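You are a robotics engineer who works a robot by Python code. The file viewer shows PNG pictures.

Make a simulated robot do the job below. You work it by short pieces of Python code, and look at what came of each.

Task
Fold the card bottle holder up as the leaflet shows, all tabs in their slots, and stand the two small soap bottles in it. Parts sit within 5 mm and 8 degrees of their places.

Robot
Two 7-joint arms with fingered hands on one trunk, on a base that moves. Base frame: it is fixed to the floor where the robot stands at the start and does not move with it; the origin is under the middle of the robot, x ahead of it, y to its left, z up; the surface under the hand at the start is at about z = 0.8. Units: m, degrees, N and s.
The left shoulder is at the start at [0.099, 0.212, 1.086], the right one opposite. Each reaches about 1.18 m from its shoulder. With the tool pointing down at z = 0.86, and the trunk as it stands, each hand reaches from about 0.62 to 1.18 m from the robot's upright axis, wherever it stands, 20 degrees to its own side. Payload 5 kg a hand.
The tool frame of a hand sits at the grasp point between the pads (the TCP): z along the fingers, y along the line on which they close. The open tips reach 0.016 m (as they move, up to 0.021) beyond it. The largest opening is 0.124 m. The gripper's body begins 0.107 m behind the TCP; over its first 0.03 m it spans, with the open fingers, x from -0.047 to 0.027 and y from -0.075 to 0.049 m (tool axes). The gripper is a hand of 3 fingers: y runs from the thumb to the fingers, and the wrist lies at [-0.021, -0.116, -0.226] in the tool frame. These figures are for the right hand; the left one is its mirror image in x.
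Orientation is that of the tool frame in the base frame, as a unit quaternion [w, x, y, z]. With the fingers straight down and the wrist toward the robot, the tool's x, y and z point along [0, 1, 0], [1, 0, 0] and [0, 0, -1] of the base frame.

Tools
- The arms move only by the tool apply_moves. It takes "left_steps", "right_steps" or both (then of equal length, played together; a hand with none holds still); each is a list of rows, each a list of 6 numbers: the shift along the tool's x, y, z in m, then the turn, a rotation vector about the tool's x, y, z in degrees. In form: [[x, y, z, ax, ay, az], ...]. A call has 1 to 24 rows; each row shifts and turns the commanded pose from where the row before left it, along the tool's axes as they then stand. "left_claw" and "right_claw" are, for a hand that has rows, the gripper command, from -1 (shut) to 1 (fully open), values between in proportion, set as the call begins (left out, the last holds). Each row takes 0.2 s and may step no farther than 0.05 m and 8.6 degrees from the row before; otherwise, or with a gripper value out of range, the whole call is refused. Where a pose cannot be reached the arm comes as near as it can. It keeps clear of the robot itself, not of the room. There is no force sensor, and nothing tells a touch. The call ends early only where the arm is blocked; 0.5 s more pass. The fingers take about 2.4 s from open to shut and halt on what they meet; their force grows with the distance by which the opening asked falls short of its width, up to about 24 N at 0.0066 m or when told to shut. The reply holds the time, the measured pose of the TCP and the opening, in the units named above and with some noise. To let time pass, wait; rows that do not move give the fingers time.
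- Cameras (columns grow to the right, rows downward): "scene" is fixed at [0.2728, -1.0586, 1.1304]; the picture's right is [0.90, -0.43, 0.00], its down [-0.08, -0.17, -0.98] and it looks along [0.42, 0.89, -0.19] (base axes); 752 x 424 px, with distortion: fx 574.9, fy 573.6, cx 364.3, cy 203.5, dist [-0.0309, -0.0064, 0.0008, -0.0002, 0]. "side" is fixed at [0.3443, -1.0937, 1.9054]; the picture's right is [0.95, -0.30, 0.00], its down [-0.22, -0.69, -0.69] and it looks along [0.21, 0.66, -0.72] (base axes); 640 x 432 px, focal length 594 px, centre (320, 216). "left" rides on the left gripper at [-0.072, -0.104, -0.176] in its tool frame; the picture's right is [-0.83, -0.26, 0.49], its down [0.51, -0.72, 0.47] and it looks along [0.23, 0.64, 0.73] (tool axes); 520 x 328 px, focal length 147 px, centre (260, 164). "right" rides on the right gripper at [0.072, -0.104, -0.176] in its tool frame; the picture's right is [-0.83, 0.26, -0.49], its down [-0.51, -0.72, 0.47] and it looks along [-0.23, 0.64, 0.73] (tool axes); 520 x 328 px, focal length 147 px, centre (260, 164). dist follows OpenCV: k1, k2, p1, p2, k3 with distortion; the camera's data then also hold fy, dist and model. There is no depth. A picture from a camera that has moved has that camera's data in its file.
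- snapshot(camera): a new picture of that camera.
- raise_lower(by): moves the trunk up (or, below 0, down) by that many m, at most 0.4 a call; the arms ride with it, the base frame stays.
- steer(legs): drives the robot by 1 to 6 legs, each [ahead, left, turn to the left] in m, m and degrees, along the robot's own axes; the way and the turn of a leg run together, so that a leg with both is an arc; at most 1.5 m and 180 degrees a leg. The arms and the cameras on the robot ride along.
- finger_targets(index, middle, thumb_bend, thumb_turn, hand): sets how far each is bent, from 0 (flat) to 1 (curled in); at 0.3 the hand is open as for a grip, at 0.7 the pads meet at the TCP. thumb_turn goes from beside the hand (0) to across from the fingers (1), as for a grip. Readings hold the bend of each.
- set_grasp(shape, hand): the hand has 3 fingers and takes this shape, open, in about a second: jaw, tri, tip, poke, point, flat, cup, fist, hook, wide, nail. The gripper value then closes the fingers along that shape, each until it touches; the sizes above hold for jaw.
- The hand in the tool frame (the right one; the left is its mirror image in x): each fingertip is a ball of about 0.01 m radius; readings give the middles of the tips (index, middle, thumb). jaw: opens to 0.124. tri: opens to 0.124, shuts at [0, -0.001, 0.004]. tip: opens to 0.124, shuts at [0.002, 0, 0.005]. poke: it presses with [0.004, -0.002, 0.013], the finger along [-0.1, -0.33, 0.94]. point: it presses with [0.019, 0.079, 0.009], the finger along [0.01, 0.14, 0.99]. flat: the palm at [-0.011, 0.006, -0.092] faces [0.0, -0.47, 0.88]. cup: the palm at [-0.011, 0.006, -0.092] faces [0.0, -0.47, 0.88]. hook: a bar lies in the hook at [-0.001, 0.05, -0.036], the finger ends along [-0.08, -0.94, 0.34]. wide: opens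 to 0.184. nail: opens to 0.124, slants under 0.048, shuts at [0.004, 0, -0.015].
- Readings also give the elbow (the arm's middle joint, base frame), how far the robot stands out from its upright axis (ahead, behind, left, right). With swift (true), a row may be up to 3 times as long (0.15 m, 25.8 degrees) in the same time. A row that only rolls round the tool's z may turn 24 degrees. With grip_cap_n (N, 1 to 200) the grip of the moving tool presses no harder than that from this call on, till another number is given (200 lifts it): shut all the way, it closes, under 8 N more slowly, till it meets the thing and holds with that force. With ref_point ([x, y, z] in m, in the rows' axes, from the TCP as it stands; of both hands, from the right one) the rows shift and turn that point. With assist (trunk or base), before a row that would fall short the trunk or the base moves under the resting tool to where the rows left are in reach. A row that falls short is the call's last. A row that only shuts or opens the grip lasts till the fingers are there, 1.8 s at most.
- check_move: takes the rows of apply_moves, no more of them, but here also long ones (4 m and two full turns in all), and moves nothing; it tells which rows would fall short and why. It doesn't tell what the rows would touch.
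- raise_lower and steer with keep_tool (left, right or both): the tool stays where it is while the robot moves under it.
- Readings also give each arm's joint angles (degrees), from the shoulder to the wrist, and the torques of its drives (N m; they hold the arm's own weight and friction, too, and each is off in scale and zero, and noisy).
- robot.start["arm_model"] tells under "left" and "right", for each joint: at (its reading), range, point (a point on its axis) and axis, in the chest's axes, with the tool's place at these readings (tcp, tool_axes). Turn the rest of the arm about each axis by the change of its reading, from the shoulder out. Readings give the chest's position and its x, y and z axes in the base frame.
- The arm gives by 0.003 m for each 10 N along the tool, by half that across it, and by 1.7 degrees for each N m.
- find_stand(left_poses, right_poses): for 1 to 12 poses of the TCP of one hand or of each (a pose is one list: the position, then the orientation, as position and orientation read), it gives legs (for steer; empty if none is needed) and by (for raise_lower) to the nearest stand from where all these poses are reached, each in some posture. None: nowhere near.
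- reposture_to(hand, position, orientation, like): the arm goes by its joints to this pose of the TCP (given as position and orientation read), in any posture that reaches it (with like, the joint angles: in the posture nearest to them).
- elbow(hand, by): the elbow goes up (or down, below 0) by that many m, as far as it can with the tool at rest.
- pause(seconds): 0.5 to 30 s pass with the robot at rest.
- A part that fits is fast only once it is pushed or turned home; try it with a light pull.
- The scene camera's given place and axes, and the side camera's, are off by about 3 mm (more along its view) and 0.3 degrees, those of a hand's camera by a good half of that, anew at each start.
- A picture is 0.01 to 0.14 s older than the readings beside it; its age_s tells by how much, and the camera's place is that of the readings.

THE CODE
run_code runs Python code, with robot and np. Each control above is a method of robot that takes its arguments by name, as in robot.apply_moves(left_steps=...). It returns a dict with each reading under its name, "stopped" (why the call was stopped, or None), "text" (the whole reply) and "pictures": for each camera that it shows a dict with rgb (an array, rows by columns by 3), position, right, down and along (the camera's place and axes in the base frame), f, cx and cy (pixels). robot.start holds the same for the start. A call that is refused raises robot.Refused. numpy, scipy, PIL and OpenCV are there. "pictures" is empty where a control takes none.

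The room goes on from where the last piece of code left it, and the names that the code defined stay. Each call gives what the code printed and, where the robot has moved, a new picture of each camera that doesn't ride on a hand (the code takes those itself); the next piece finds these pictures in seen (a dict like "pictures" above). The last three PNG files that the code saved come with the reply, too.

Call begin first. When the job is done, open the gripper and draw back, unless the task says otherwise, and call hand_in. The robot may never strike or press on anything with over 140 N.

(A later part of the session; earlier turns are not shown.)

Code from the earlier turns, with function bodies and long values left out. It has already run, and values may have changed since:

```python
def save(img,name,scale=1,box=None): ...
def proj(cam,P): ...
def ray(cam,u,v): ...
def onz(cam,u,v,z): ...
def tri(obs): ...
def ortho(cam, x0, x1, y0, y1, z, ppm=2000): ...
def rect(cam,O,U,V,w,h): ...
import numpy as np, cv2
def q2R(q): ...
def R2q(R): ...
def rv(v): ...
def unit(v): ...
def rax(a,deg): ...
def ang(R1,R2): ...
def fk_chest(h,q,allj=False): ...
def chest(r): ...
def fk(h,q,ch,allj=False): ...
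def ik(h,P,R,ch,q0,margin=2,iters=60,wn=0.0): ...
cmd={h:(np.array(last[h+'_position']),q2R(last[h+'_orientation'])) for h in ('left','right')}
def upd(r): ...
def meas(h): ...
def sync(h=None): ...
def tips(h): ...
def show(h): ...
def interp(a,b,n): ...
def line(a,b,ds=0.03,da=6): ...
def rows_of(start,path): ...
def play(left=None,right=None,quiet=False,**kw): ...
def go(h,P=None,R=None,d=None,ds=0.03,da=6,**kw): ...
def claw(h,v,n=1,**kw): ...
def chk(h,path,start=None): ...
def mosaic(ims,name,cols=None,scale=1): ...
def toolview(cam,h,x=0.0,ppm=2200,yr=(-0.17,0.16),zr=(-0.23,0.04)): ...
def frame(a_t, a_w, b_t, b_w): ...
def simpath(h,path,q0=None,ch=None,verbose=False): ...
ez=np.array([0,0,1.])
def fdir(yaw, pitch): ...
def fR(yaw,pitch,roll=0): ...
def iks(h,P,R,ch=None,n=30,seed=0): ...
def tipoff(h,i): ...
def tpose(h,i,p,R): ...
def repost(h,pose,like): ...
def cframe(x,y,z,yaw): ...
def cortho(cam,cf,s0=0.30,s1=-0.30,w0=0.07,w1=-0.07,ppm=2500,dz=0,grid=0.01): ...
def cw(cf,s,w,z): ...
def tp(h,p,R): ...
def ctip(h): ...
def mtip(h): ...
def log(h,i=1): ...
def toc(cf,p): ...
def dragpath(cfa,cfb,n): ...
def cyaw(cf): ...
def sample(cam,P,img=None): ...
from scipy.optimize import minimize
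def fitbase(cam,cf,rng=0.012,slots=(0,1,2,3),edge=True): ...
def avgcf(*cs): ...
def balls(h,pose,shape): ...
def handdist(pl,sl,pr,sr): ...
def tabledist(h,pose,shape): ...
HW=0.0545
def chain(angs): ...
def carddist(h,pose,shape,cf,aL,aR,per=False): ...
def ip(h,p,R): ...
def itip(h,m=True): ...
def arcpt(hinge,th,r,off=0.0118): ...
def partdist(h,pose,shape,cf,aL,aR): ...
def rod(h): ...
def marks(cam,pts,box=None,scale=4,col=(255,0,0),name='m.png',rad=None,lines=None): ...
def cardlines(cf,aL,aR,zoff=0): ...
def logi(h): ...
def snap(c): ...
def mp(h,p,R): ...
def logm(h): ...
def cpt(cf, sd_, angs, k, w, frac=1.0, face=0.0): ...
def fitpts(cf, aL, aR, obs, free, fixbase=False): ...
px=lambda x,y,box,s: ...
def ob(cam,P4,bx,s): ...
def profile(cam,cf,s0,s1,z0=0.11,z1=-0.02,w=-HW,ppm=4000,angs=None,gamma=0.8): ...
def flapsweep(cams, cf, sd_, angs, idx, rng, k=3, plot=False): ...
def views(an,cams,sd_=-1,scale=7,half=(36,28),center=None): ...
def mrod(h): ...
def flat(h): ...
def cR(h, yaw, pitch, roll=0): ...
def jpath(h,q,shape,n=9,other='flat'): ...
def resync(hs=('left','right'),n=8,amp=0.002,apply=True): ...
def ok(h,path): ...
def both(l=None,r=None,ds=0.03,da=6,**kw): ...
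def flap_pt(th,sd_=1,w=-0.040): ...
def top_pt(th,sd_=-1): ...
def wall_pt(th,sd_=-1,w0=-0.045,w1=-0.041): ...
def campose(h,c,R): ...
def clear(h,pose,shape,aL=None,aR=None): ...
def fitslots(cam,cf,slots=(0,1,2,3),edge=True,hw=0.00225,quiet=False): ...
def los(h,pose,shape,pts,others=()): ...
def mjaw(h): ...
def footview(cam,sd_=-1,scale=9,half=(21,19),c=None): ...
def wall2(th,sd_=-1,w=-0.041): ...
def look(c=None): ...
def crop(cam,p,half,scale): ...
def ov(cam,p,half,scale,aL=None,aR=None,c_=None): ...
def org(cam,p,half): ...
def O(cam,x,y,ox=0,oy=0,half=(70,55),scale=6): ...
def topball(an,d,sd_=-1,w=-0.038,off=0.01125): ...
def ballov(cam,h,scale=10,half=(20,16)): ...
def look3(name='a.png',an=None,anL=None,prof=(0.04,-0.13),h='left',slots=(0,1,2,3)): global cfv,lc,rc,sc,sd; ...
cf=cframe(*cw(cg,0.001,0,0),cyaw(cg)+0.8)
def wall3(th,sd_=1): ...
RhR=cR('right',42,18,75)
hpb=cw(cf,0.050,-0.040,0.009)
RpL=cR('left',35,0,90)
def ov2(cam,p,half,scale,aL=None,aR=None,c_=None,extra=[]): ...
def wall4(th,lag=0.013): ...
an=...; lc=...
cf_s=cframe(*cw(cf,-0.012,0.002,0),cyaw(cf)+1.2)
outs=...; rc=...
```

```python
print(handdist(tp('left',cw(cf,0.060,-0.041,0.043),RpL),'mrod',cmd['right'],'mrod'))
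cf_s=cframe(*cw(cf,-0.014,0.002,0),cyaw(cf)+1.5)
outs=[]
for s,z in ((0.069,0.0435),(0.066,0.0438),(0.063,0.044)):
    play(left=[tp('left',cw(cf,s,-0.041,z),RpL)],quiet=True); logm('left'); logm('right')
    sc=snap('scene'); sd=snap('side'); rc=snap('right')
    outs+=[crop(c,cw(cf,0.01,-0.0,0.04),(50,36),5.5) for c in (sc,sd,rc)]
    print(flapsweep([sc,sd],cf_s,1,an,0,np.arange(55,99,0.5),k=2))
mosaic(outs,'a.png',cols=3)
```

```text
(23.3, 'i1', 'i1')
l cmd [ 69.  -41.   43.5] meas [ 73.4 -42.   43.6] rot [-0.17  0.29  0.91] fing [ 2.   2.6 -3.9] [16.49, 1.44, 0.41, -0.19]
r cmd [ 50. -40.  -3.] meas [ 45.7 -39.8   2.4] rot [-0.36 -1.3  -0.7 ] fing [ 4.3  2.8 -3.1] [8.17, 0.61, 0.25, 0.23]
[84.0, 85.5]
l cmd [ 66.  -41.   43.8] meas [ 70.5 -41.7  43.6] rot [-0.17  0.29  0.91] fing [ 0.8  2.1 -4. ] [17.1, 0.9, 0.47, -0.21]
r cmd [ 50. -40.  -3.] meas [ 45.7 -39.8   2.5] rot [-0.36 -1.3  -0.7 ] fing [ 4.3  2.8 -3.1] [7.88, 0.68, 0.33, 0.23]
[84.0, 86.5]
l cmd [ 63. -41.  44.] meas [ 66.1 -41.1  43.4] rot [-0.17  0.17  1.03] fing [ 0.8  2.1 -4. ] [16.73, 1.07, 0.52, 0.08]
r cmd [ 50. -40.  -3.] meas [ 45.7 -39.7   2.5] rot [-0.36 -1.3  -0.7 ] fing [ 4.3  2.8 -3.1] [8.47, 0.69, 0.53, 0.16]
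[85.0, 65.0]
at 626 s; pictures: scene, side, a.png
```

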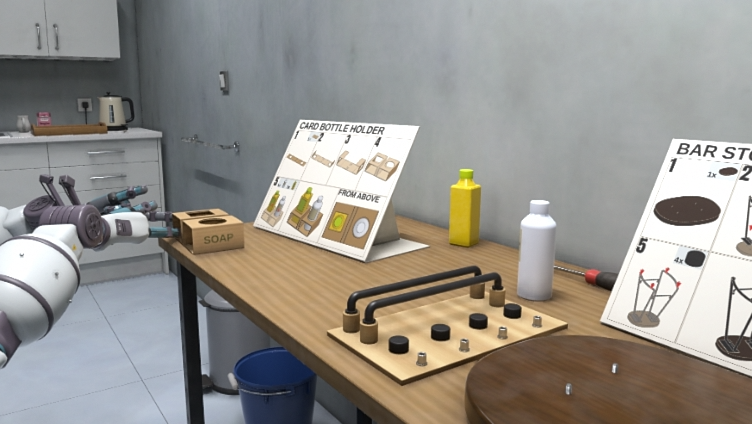

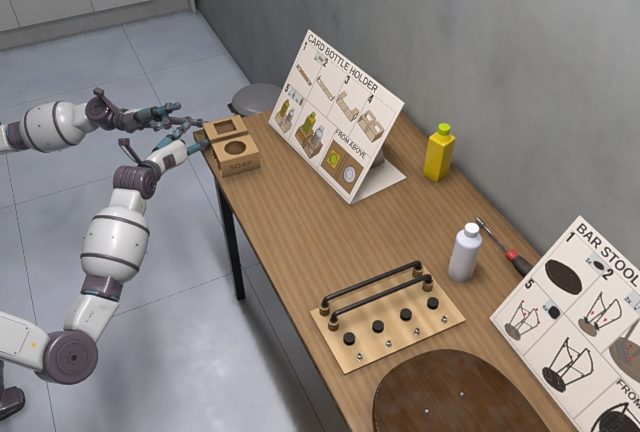

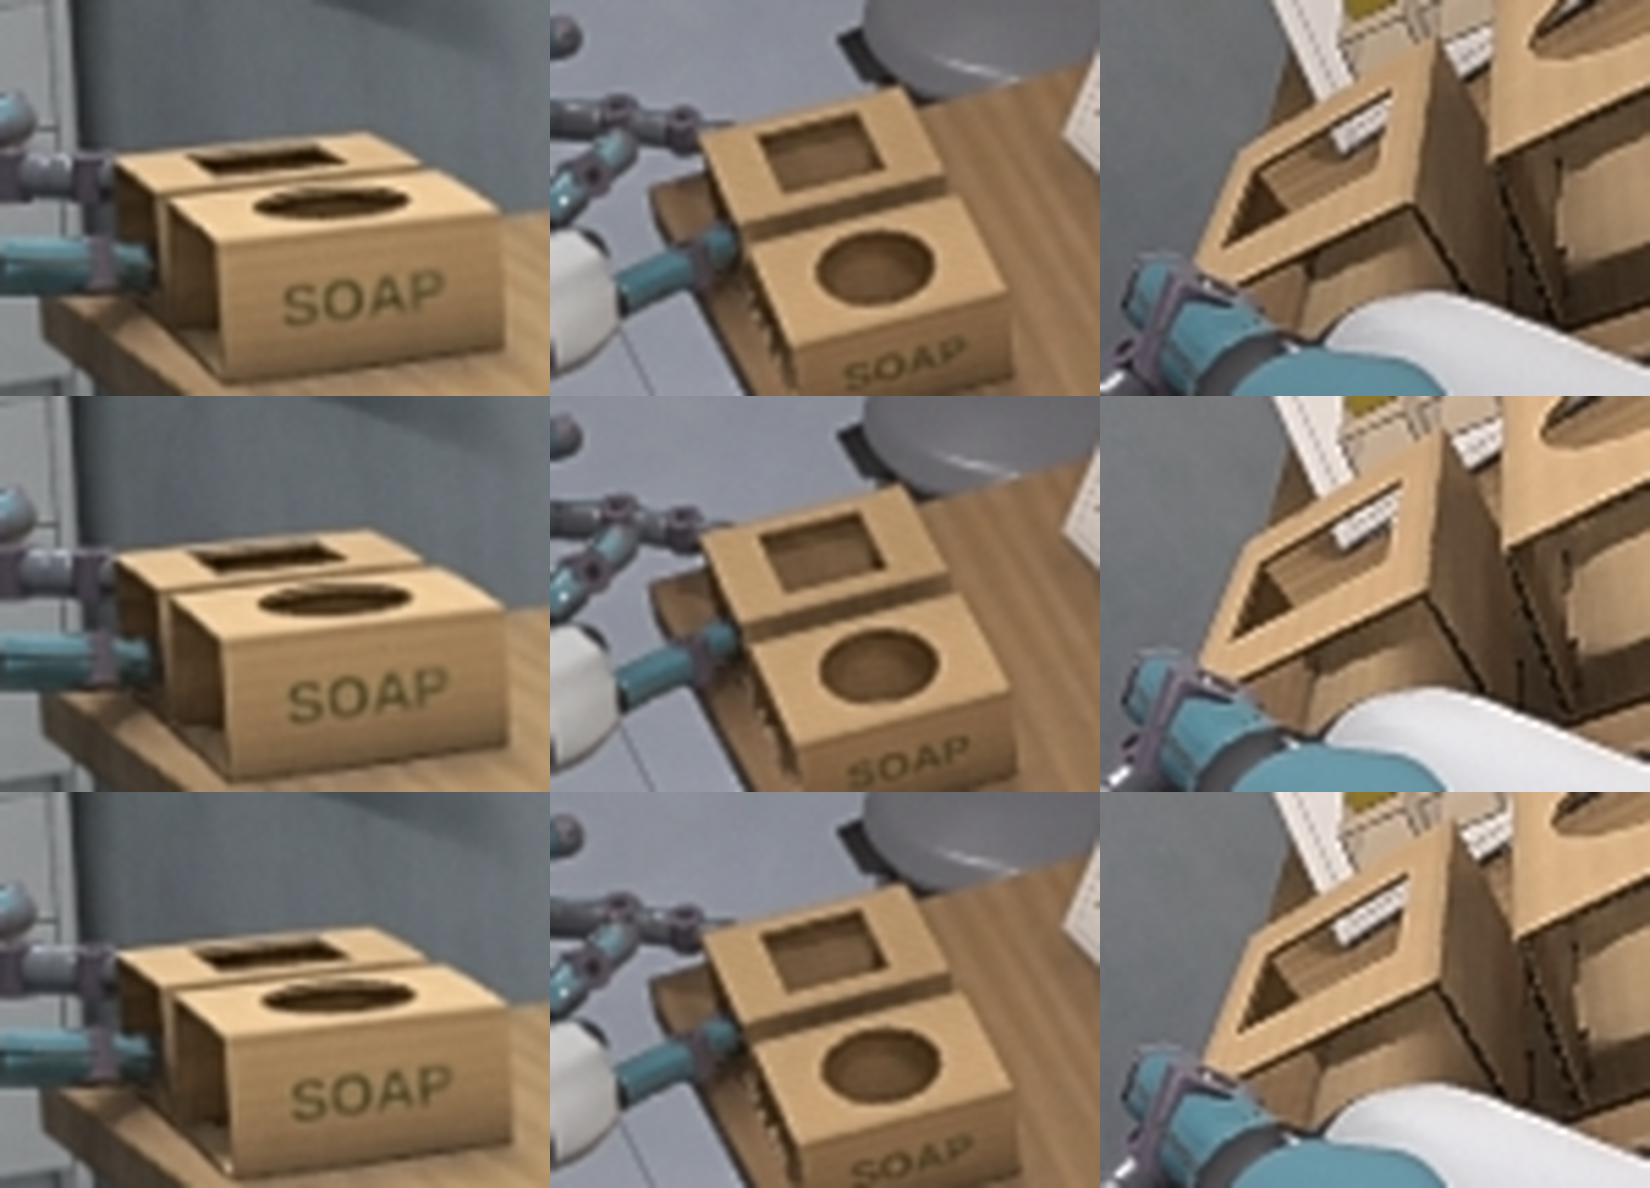

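```python
def edgescore(cams,c,aL,aR,segs):
    tot=0
    for cam,sg in zip(cams,segs):
        g=cam.setdefault('_g',cv2.GaussianBlur(cam['rgb'].astype(np.float32),(0,0),0.6))
        sc_=[]
        for pts in sg(c,aL,aR):
            uv=proj(cam,np.array(pts)); d=unit(uv[-1]-uv[0]); n=np.array([-d[1],d[0]])
            f=lambda q: cv2.remap(g,(q[:,0]-.5).astype(np.float32)[None],(q[:,1]-.5).astype(np.float32)[None],cv2.INTER_LINEAR)[0]
            sc_+=list(np.minimum(np.linalg.norm(f(uv+0.7*n)-f(uv-0.7*n),axis=1),50))
        tot+=np.mean(sc_)
    return tot
def topsegs(c,sd_,an,far=True):
    S=[[cpt(c,sd_,an,k,w,face=-1) for w in np.linspace(-HW,HW,16)] for k in (1,2)]
    S+=[[cpt(c,sd_,an,2,w,f,face=-1) for f in np.linspace(0.05,0.95,12)] for w in (-HW,HW)]
    return S
def fitR(cams,c0):
    mk=lambda x: cframe(*(c0[0]+c0[1]@np.array([x[0],x[1],0])/1000),cyaw(c0)+x[2])
    cost=lambda x:-edgescore(cams,mk(x),None,None,[lambda c,a,b:topsegs(c,-1,[90,90,90])]*len(cams))
    best=min(((cost([a,b,c]),[a,b,c]) for a in np.arange(-6,6.1,2) for b in np.arange(-6,6.1,2) for c in (-2,0,2)),key=lambda t:t[0])
    x0=np.array(best[1],float); x=minimize(cost,x0,method='Nelder-Mead',options=dict(initial_simplex=np.vstack([x0,x0+0.7*np.eye(3)]),xatol=0.02,fatol=0.005)).x
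    c=mk(x); print('fitR',np.round(c[0],4),round(cyaw(c),2),np.round(x,2),round(cost(x),1)); return c
g=cframe(*cw(cf,-0.022,0.003,0),cyaw(cf)+2)
cA=fitR([sd],g); cB=fitR([sc,sd],g); cC=fitR([rc],g)
mosaic([ov2(c,cw(g,0.03,-0.0,0.04),(50,40),8,aL=[85,93,87.4],c_=k) for c,k in ((sd,cA),(rc,cC))]+[crop(c,cw(g,0.03,-0.0,0.04),(50,40),8) for c in (sd,rc)],'a.png',cols=2)
```

```text
fitR [0.5008 0.2273 0.803 ] 4.39 [ 3.96 -3.44 -1.66] -49.2
fitR [0.5002 0.2266 0.803 ] 4.37 [ 3.22 -4.04 -1.68] -93.9
fitR [0.5042 0.2285 0.803 ] 8.84 [ 7.39 -2.61  2.79] -25.5
at 626 s; pictures: a.png
```

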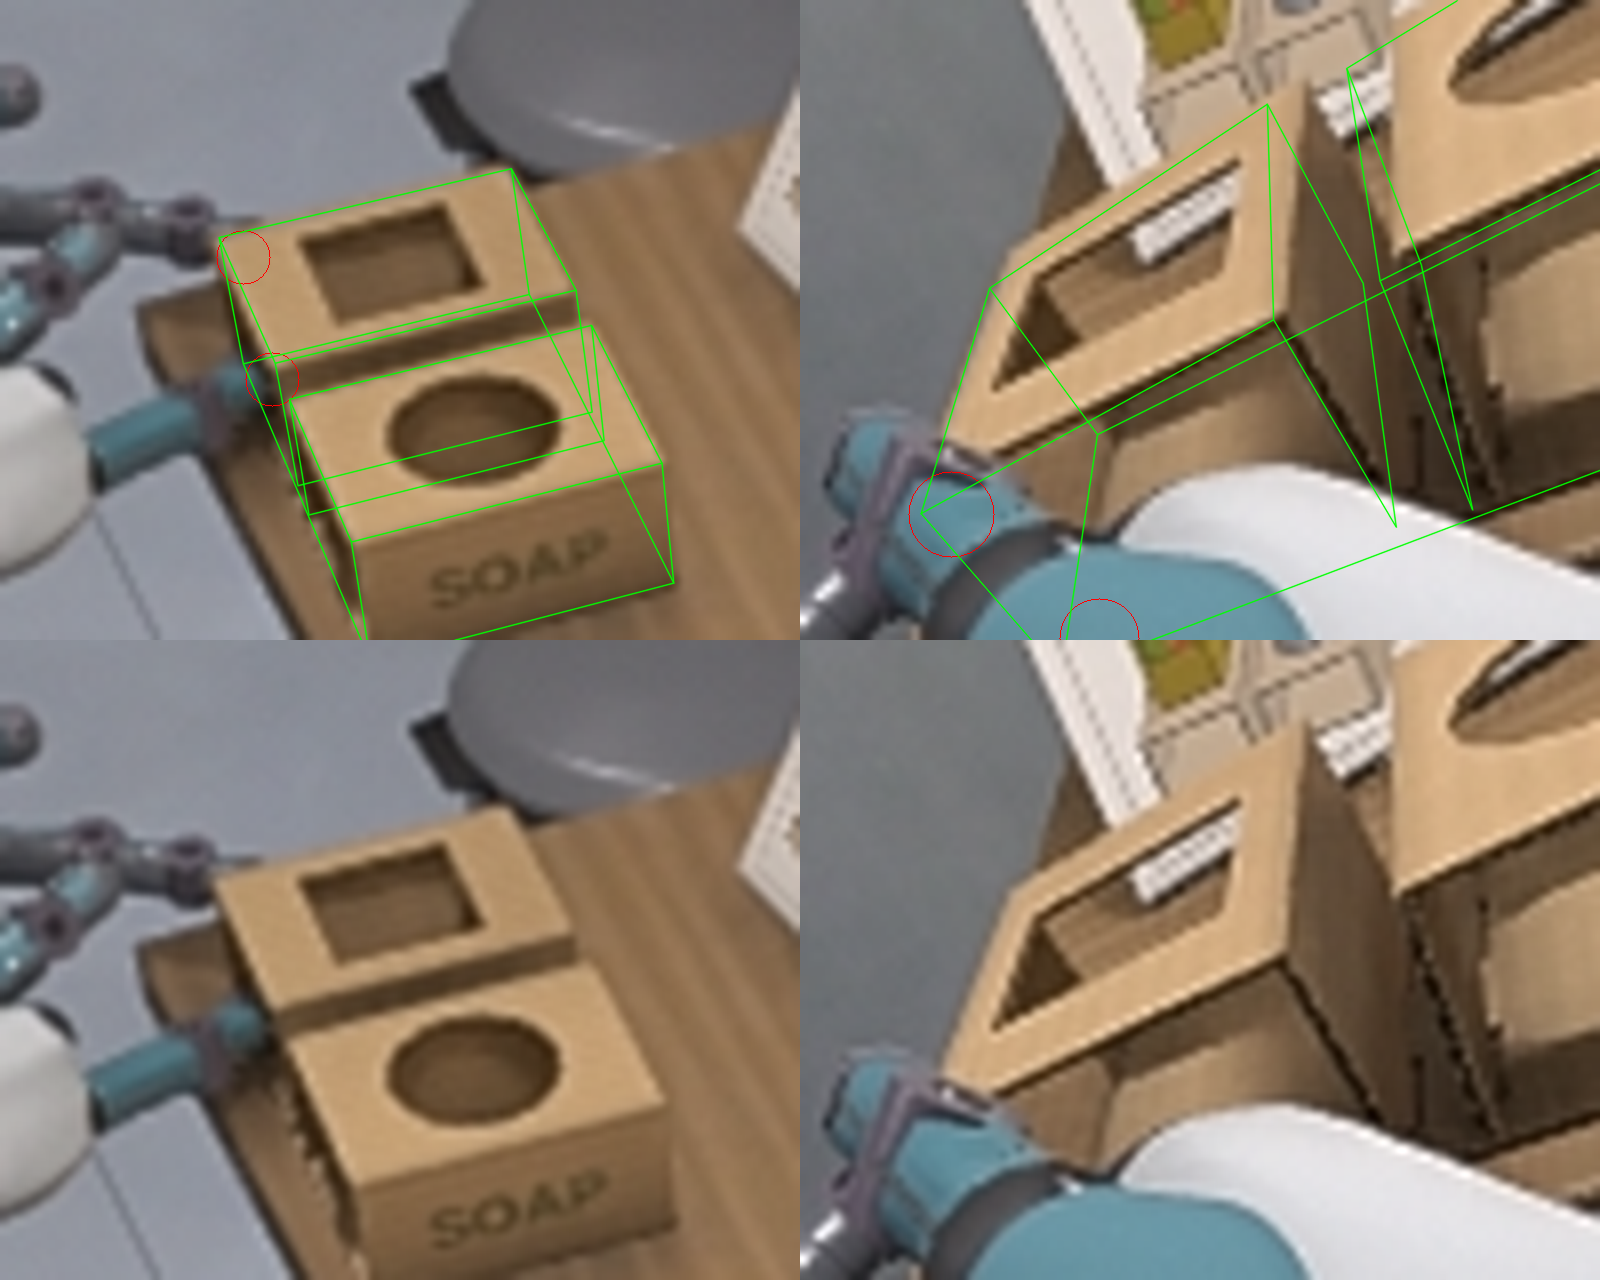

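```python
print(handdist(tp('left',cw(cf,0.050,-0.039,0.044),RpL),'mrod',cmd['right'],'mrod'))
outs=[]; g=cB
for s,w,z in ((0.060,-0.0405,0.0442),(0.057,-0.040,0.0444),(0.054,-0.0395,0.0445)):
    play(left=[tp('left',cw(cf,s,w,z),RpL)],quiet=True); logm('left'); logm('right')
    sc=snap('scene'); sd=snap('side'); rc=snap('right')
    g=fitR([sc,sd],g)
    outs+=[crop(c,cw(cB,0.02,-0.0,0.04),(50,36),5.5) for c in (sc,sd,rc)]
    print(flapsweep([sc,sd],g,1,[85,93,87.4],0,np.arange(75,99,0.5),k=2))
mosaic(outs,'a.png',cols=3)
```

```text
(15.1, 'i1', 'th2')
l cmd [ 60.  -40.5  44.2] meas [ 64.1 -41.   45.7] rot [-0.17  0.17  1.03] fing [ 0.8  2.1 -4. ] [16.5, 1.34, 0.52, -0.05]
r cmd [ 50. -40.  -3.] meas [ 45.7 -39.7   2.4] rot [-0.36 -1.3  -0.7 ] fing [ 4.3  2.8 -3.1] [8.3, 0.67, 0.28, 0.27]
fitR [0.501  0.2228 0.803 ] 4.7 [ 0.57 -3.82  0.33] -93.8
[89.0, 84.0]
l cmd [ 57.  -40.   44.4] meas [ 60.1 -39.6  44.3] rot [-0.17  0.17  1.03] fing [ 0.8  2.1 -4. ] [16.51, 0.98, 0.7, -0.15]
r cmd [ 50. -40.  -3.] meas [ 44.2 -39.    2.2] rot [-0.25 -1.32 -0.82] fing [ 3.9  3.7 -5.3] [9.0, 0.74, 0.37, 0.36]
fitR [0.5016 0.2215 0.803 ] 4.35 [ 0.5  -1.37 -0.35] -94.5
[89.5, 85.0]
l cmd [ 54.  -39.5  44.5] meas [ 58.9 -40.   44.5] rot [-0.17  0.29  1.14] fing [ 1.8  4.  -5.5] [16.64, 1.24, 0.48, 0.04]
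r cmd [ 50. -40.  -3.] meas [ 43.5 -38.8   2.5] rot [-0.26 -1.46 -0.91] fing [ 4.1  3.8 -5.4] [9.4, 0.84, 0.51, 0.19]
fitR [0.5018 0.218  0.803 ] 4.48 [-0.06 -3.51  0.13] -94.1
[89.5, 84.0]
at 628 s; pictures: scene, side, a.png
```

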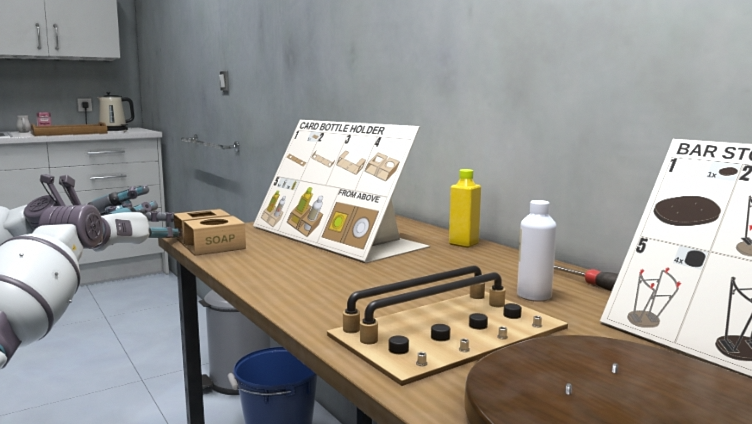

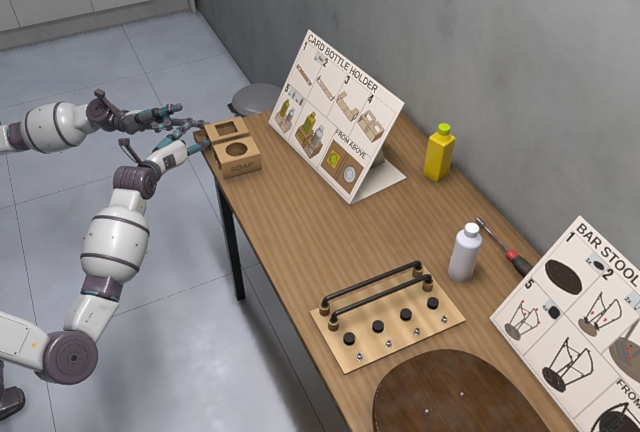

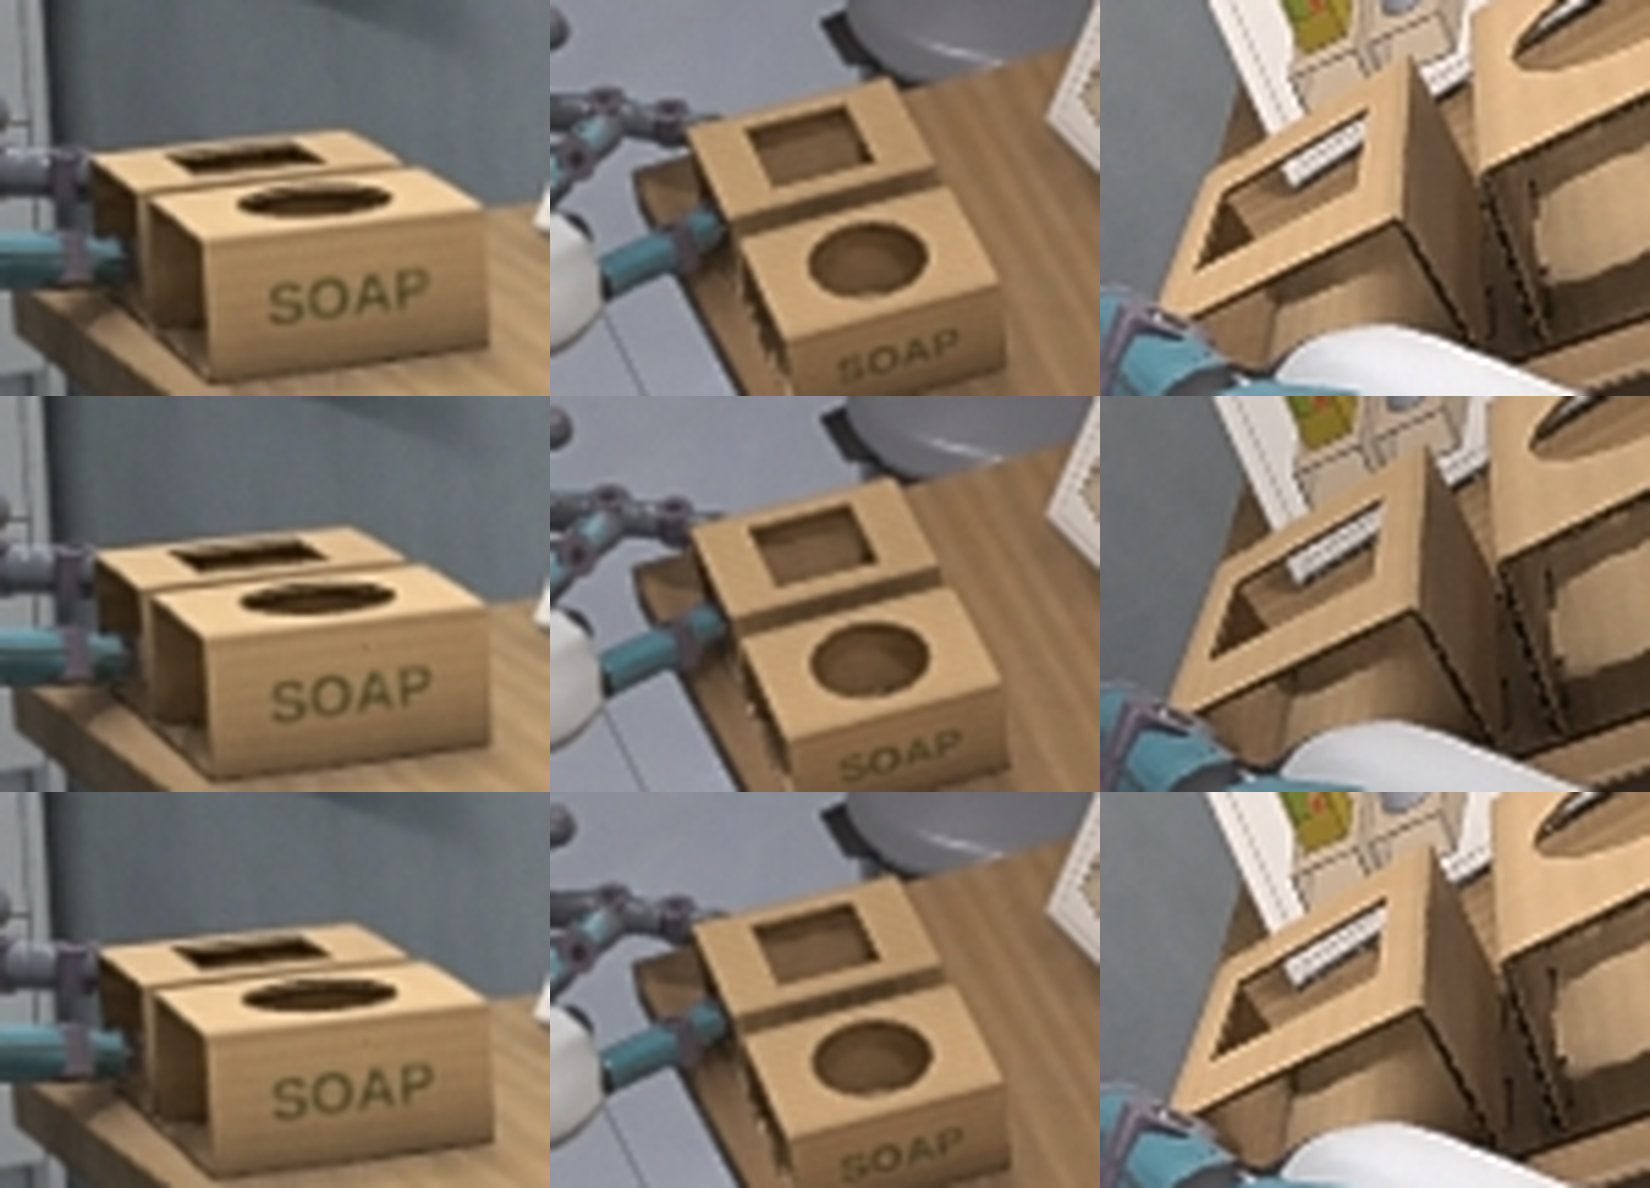

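```python
ims=[snap('right') for _ in range(4)]
rc=dict(ims[0]); rc['rgb']=np.mean([i['rgb'] for i in ims],0).astype(np.uint8)
P1=cw(g,0.0,-0.04,0.025)
im=crop(rc,P1,(36,30),14); im=(255*(im/255.)**0.6).astype(np.uint8)
save(im,'a.png'); o=org(rc,P1,(36,30)); print(o)
save(profile(rc,g,0.11,-0.06,z0=0.08,z1=-0.02,ppm=6000,gamma=0.6,angs={1:[85,93,87],-1:[90,90,90]}),'b.png')
```

```text
[293  76]
at 628 s; pictures: a.png, b.png
```

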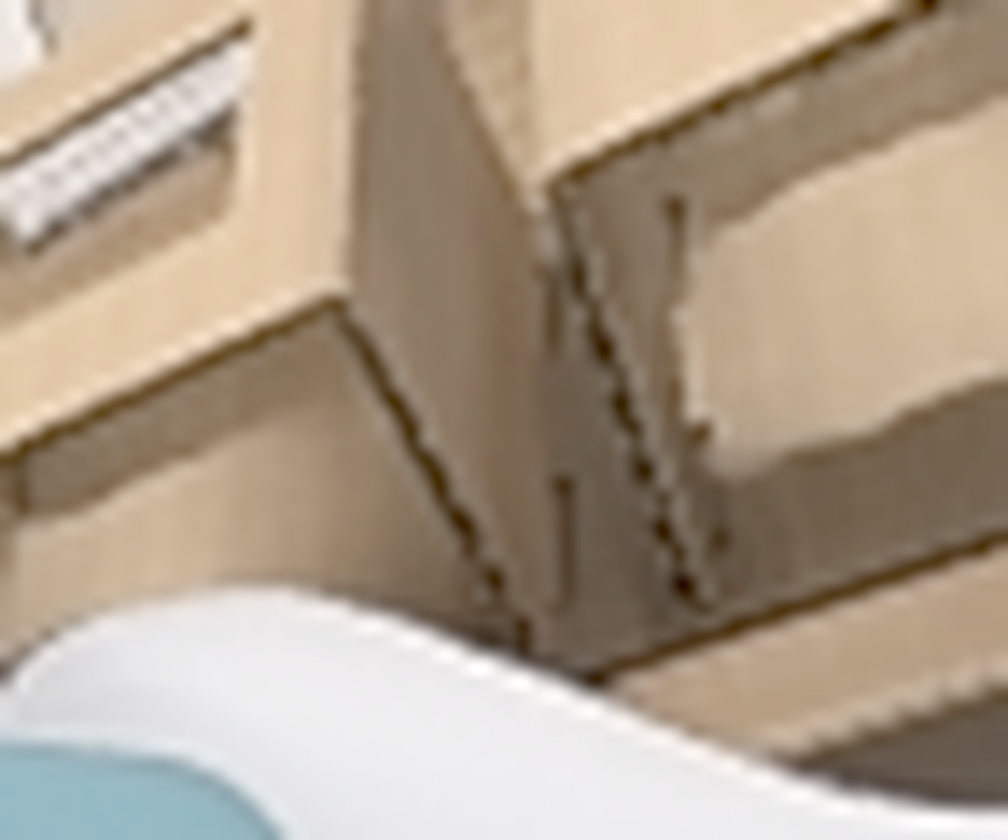

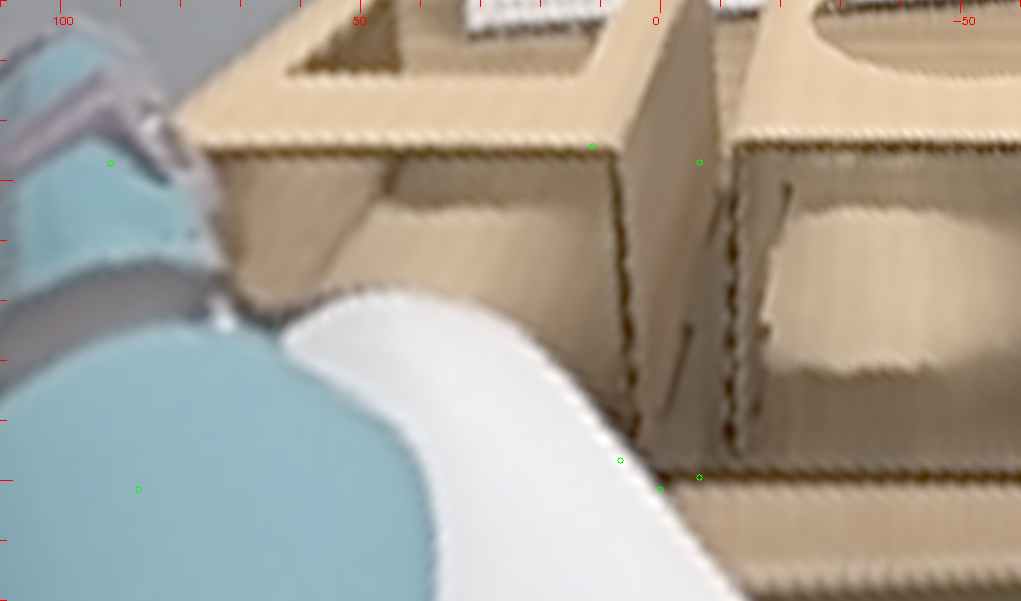

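```python
def rprof(c_,n=2,**kw):
    ims=[snap('right') for _ in range(n)]
    r=dict(ims[0]); r['rgb']=np.mean([i['rgb'] for i in ims],0).astype(np.uint8)
    return profile(r,c_,0.09,-0.05,z0=0.08,z1=-0.015,ppm=6000,gamma=0.6,**kw)
outs=[rprof(g)]
for ss in ((0.057,0.060),(0.063,0.066),(0.069,0.072)):
    play(left=[tp('left',cw(cf,s,-0.040,0.044),RpL) for s in ss],quiet=True); logm('left'); logm('right')
    outs.append(rprof(g))
mosaic(outs,'a.png',cols=2)
```

```text
l cmd [ 60. -40.  44.] meas [ 61.8 -39.   45. ] rot [-0.17  0.17  0.57] fing [ 2.3  2.1 -2.6] [15.03, 1.13, 0.7, -0.08]
r cmd [ 50. -40.  -3.] meas [ 43.9 -39.2   2.5] rot [-0.32 -1.39 -0.86] fing [ 4.1  3.8 -5.4] [7.96, 0.73, 0.43, 0.11]
l cmd [ 66. -40.  44.] meas [ 64.9 -40.9  46.9] rot [-0.23 -0.12  0.16] fing [ 0.4  0.1 -1. ] [13.69, 0.9, 0.79, 0.04]
r cmd [ 50. -40.  -3.] meas [ 45.6 -39.8   1.2] rot [-0.25 -1.41 -0.68] fing [ 4.2  3.6 -4.7] [7.92, 0.65, 0.47, 0.14]
l cmd [ 72. -40.  44.] meas [ 71.7 -40.7  45.8] rot [-0.29 -0.06 -0.  ] fing [ 0.1 -0.2  0.5] [13.63, 0.81, 1.05, 0.16]
r cmd [ 50. -40.  -3.] meas [ 47.4 -40.2   2.8] rot [-0.19 -1.41 -0.39] fing [ 4.7  2.7 -4. ] [7.55, 0.54, 0.34, 0.29]
at 630 s; pictures: scene, side, a.png
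```

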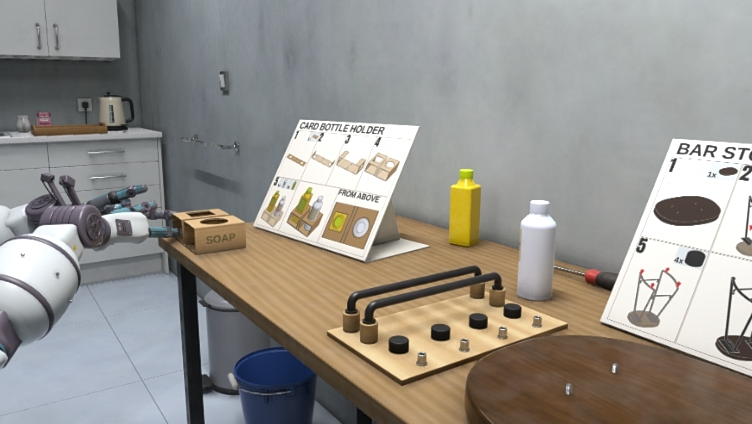

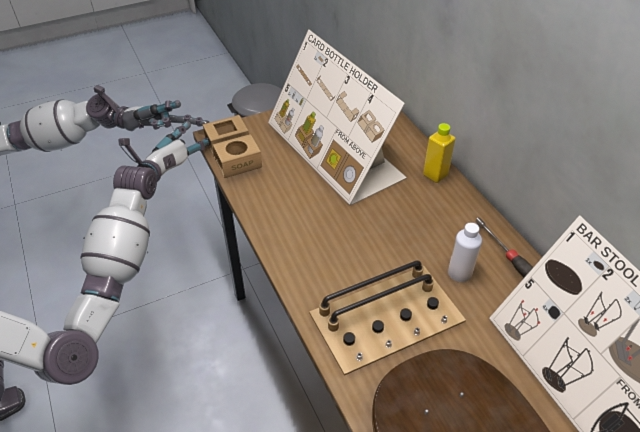

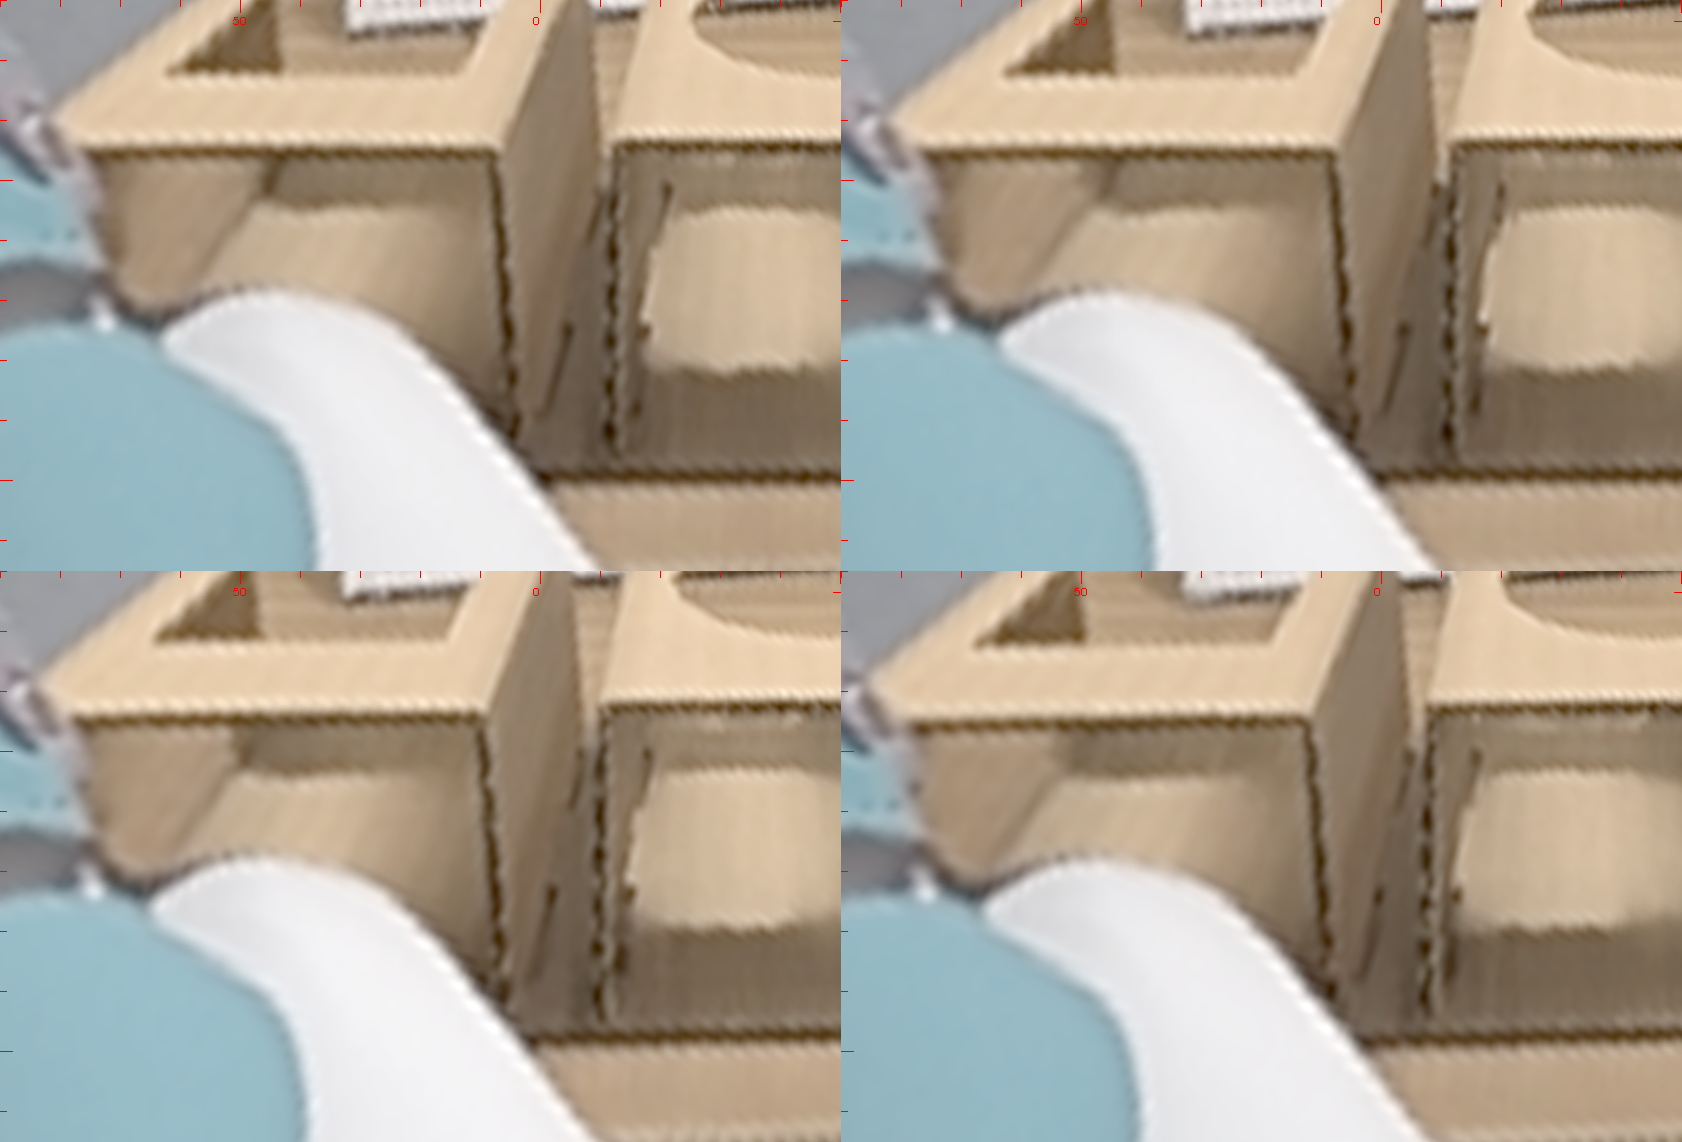

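```python
play(left=[tp('left',cw(cf,s,w,0.045),RpL) for s,w in ((0.080,-0.042),(0.092,-0.055),(0.11,-0.085),(0.14,-0.12))],quiet=True)
play(right=[tp('right',cw(cf,s,-0.040,z),RhR) for s,z in ((0.048,0.001),(0.045,0.005),(0.040,0.010),(0.030,0.016))],quiet=True)
play(right=[tp('right',cw(cf,s,w,0.020),RhR) for s,w in ((0.022,-0.052),(0.010,-0.070),(-0.02,-0.11),(-0.05,-0.15))],quiet=True)
go('right',P=cmd['right'][0]+cf[1]@np.array([-0.02,-0.12,0.03]),quiet=True)
sc=snap('scene'); sd=snap('side')
AL=[84,95,87]; cf_old=cf; cf=fitR([sc,sd],g)
flat('left')
pv=campose('left',cw(cf,0.02,-0.175,0.10),cR('left',-30,-3))
print([clear('left',p,'flat') for p in interp(cmd['left'],pv,6)],[handdist(p,'flat',cmd['right'],'mrod') for p in interp(cmd['left'],pv,6)])
print(chk('left',line(cmd['left'],pv))['text'])
```

```text
fitR [0.5008 0.2215 0.803 ] 7.87 [-0.73  3.53  3.38] -94.4
[((106.8, 'L1', 'middle'), (50.0, 'middle')), ((118.7, 'L1', 'index'), (64.9, 'middle')), ((127.6, 'L1', 'index'), (84.7, 'middle')), ((111.3, 'L1', 'th2'), (105.6, 'middle')), ((86.3, 'L1', 'th1'), (119.1, 'th1')), ((45.7, 'L1', 'th1'), (93.0, 'th1'))] [(320.0, 'index', 'middle'), (319.0, 'th1', 'th2'), (289.7, 'cam', 'th2'), (223.3, 'cam', 'th2'), (162.8, 'cam', 'th2'), (101.9, 'cam', 'th2')]
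every row is in reach
left fingertips at the last pose, as now bent (base frame): [[0.498, 0.423, 0.947], [0.489, 0.455, 0.952], [0.477, 0.359, 0.934]]
every row is in reach
left fingertips at the last pose, as now bent (base frame): [[0.498, 0.423, 0.947], [0.489, 0.455, 0.952], [0.477, 0.359, 0.934]]
at 637 s; pictures: scene, side
```

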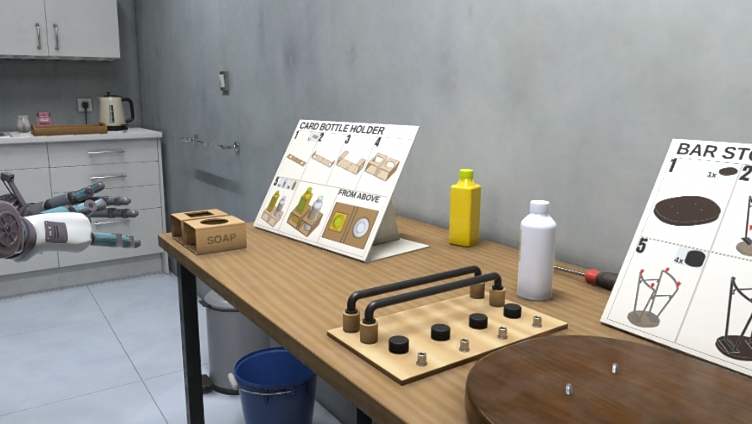

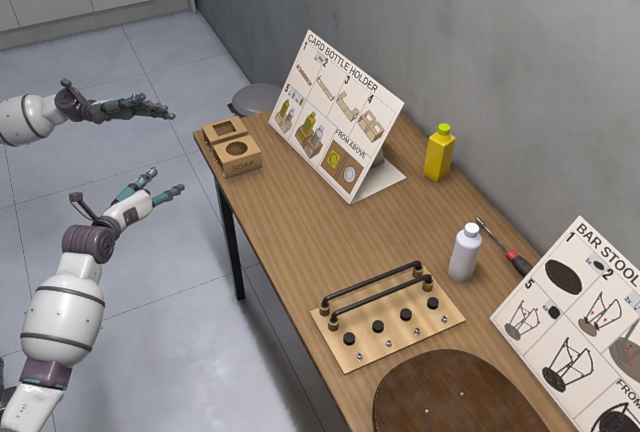

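```python
pv=campose('left',cw(cf,0.005,-0.165,0.085),cR('left',-30,-3))
print([clear('left',p,'flat') for p in interp(cmd['left'],pv,6)][-2:])
both(l=pv,quiet=True)
def avgsnap(c,n=4):
    ims=[snap(c) for _ in range(n)]
    r=dict(ims[0]); r['rgb']=np.mean([i['rgb'] for i in ims],0).astype(np.uint8); return r
lc=avgsnap('left')
save(profile(lc,cf,0.11,-0.11,z0=0.08,z1=-0.02,ppm=8000,gamma=0.6,angs={1:[90,90,90],-1:[90,90,90]}),'a.png')
save(lc,'b.png',2.5)
```

```text
[((67.5, 'L1', 'th1'), (104.8, 'th1')), ((25.0, 'L1', 'th1'), (76.3, 'th1'))]
at 641 s; pictures: scene, side, a.png, b.png
```

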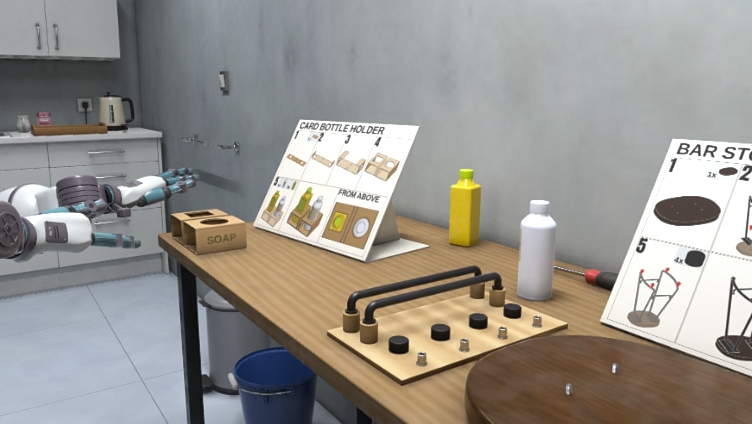

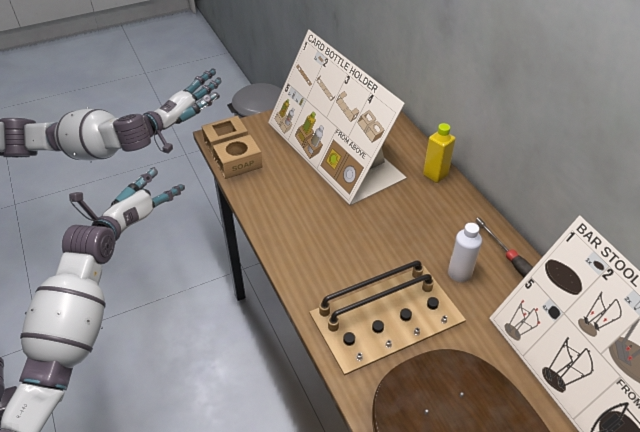

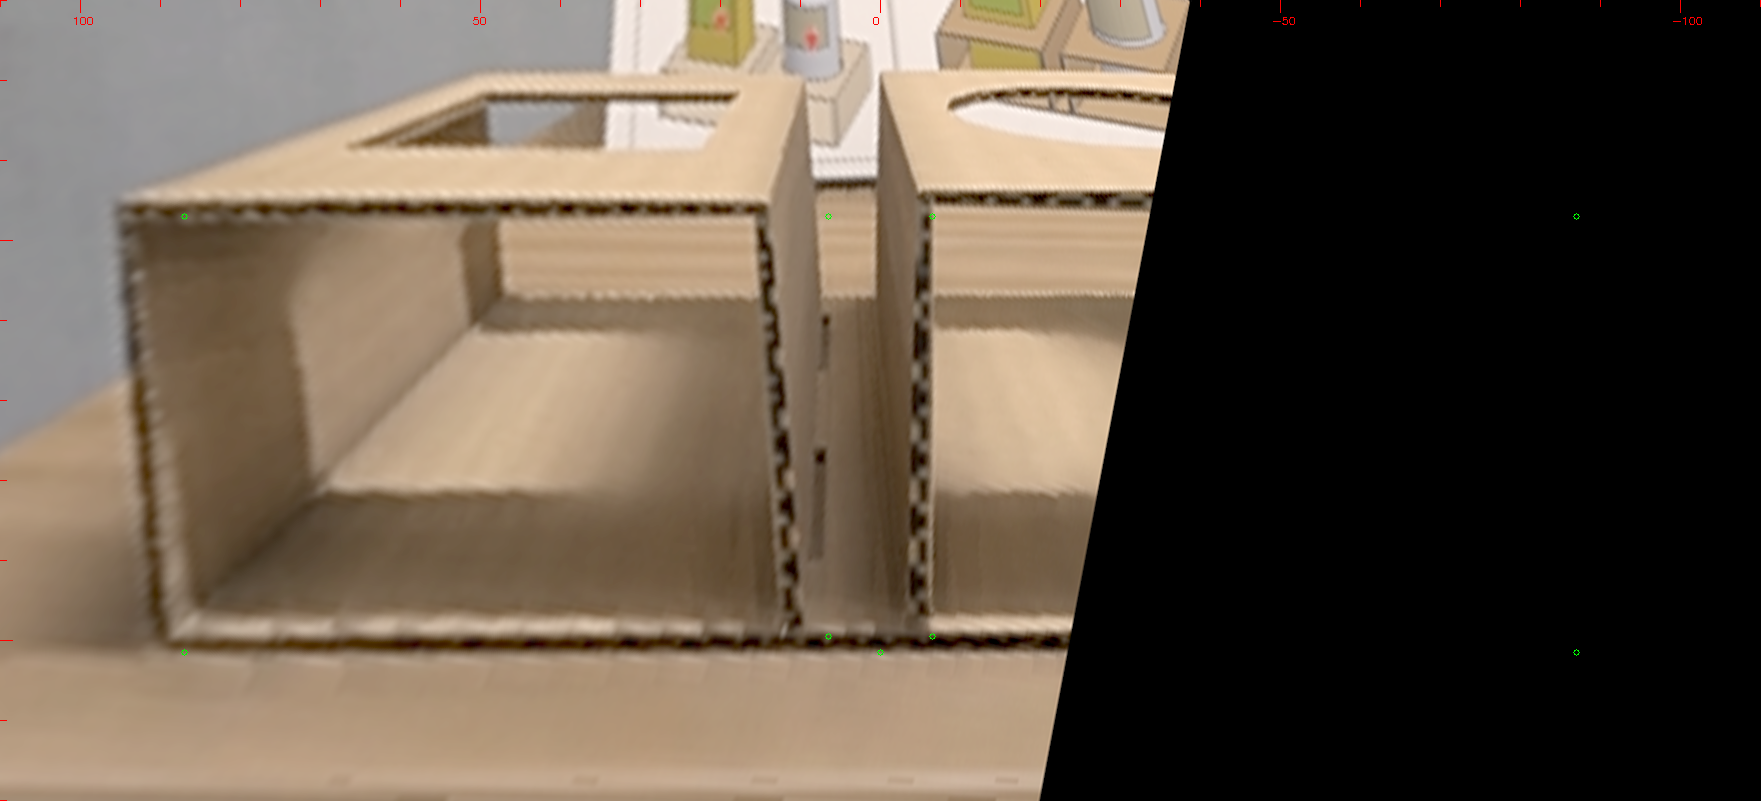

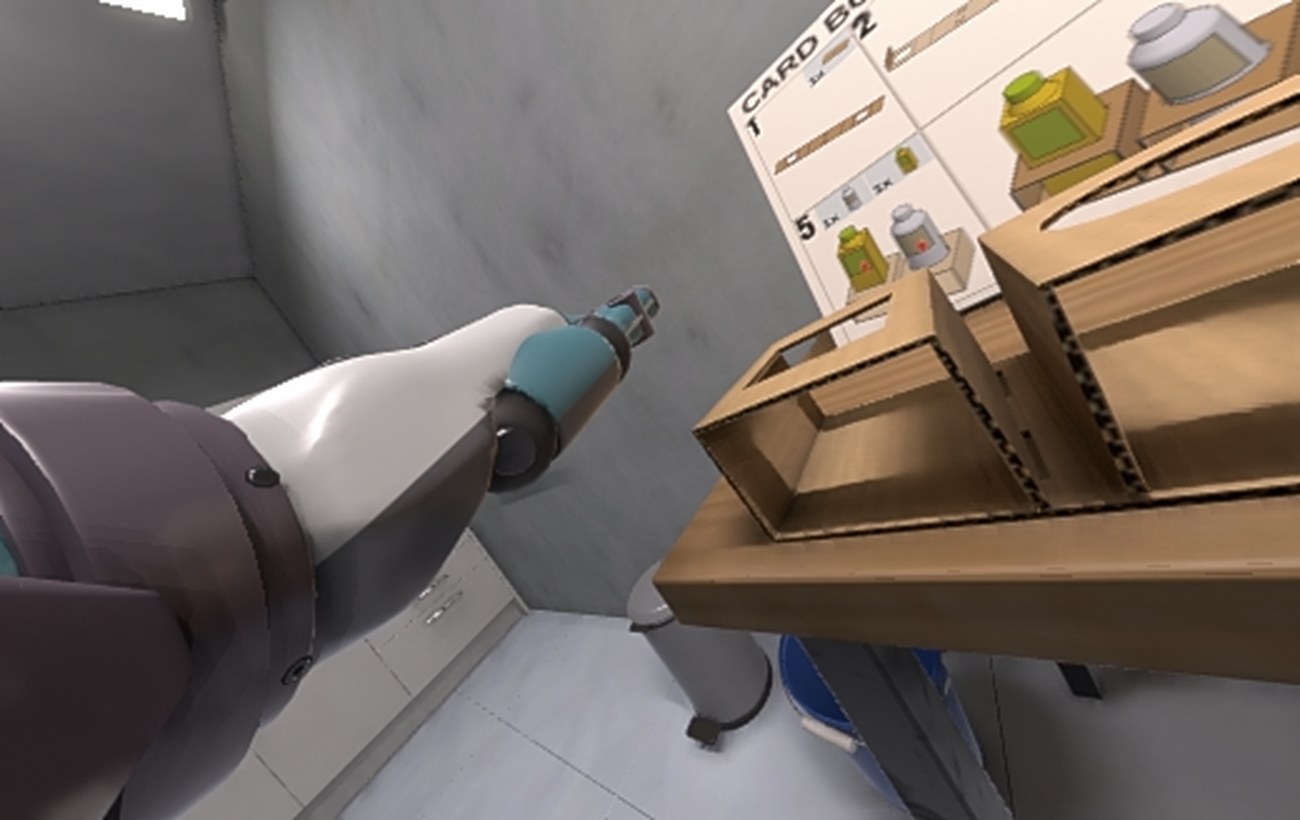

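```python
AL=[85.4,94.6,85.8]
cf=cframe(*cw(cf,0.003,0.001,0),cyaw(cf))
# pull the left hand back along a line that keeps it over free air
pb=(cmd['left'][0]+cf[1]@np.array([-0.05,0.10,0.03]),cmd['left'][1])
both(l=pb,quiet=True)
Rp=cR('right',35,22,85)
pR=cw(cf,-0.014,-0.034,0.0635); pL=cw(cf,0.020,-0.038,0.0625)
pre=tp('right',pR+0.015*ez+cf[1]@np.array([-0.06,-0.03,0.01]),Rp)
pa=interp(cmd['right'],pre,6)+interp(pre,tp('right',pR+0.008*ez,Rp),4)
print([clear('right',p,'mrod')[0][0] for p in pa],[handdist(cmd['left'],'flat',p,'mrod')[0] for p in pa],handdist(cmd['left'],'flat',tp('right',pL,Rp),'mrod'))
ok('right',pa); play(right=pa,quiet=True); resync(('right',),n=6)
play(right=[tp('right',pR+0.006*ez,Rp)],quiet=True)
lc=avgsnap('left'); sc=snap('scene'); sd=snap('side')
mosaic([ov2(c,cw(cf,0,-0.02,0.04),(60,45),6) for c in (sc,sd,lc)],'a.png',cols=2)
```

```text
[109.0, 91.4, 75.9, 62.4, 50.6, 41.6, 28.0, 16.7, 10.7, 6.5] [176.1, 160.6, 144.7, 130.2, 118.4, 109.6, 107.4, 105.3, 103.1, 101.7] (69.8, 'cam', 'i2')
right mean [ 0.43 -0.24 -1.33  0.18 -0.14  0.02] sd [0.57 1.01 0.64 0.04 0.07 0.16]
at 649 s; pictures: scene, side, a.png
```

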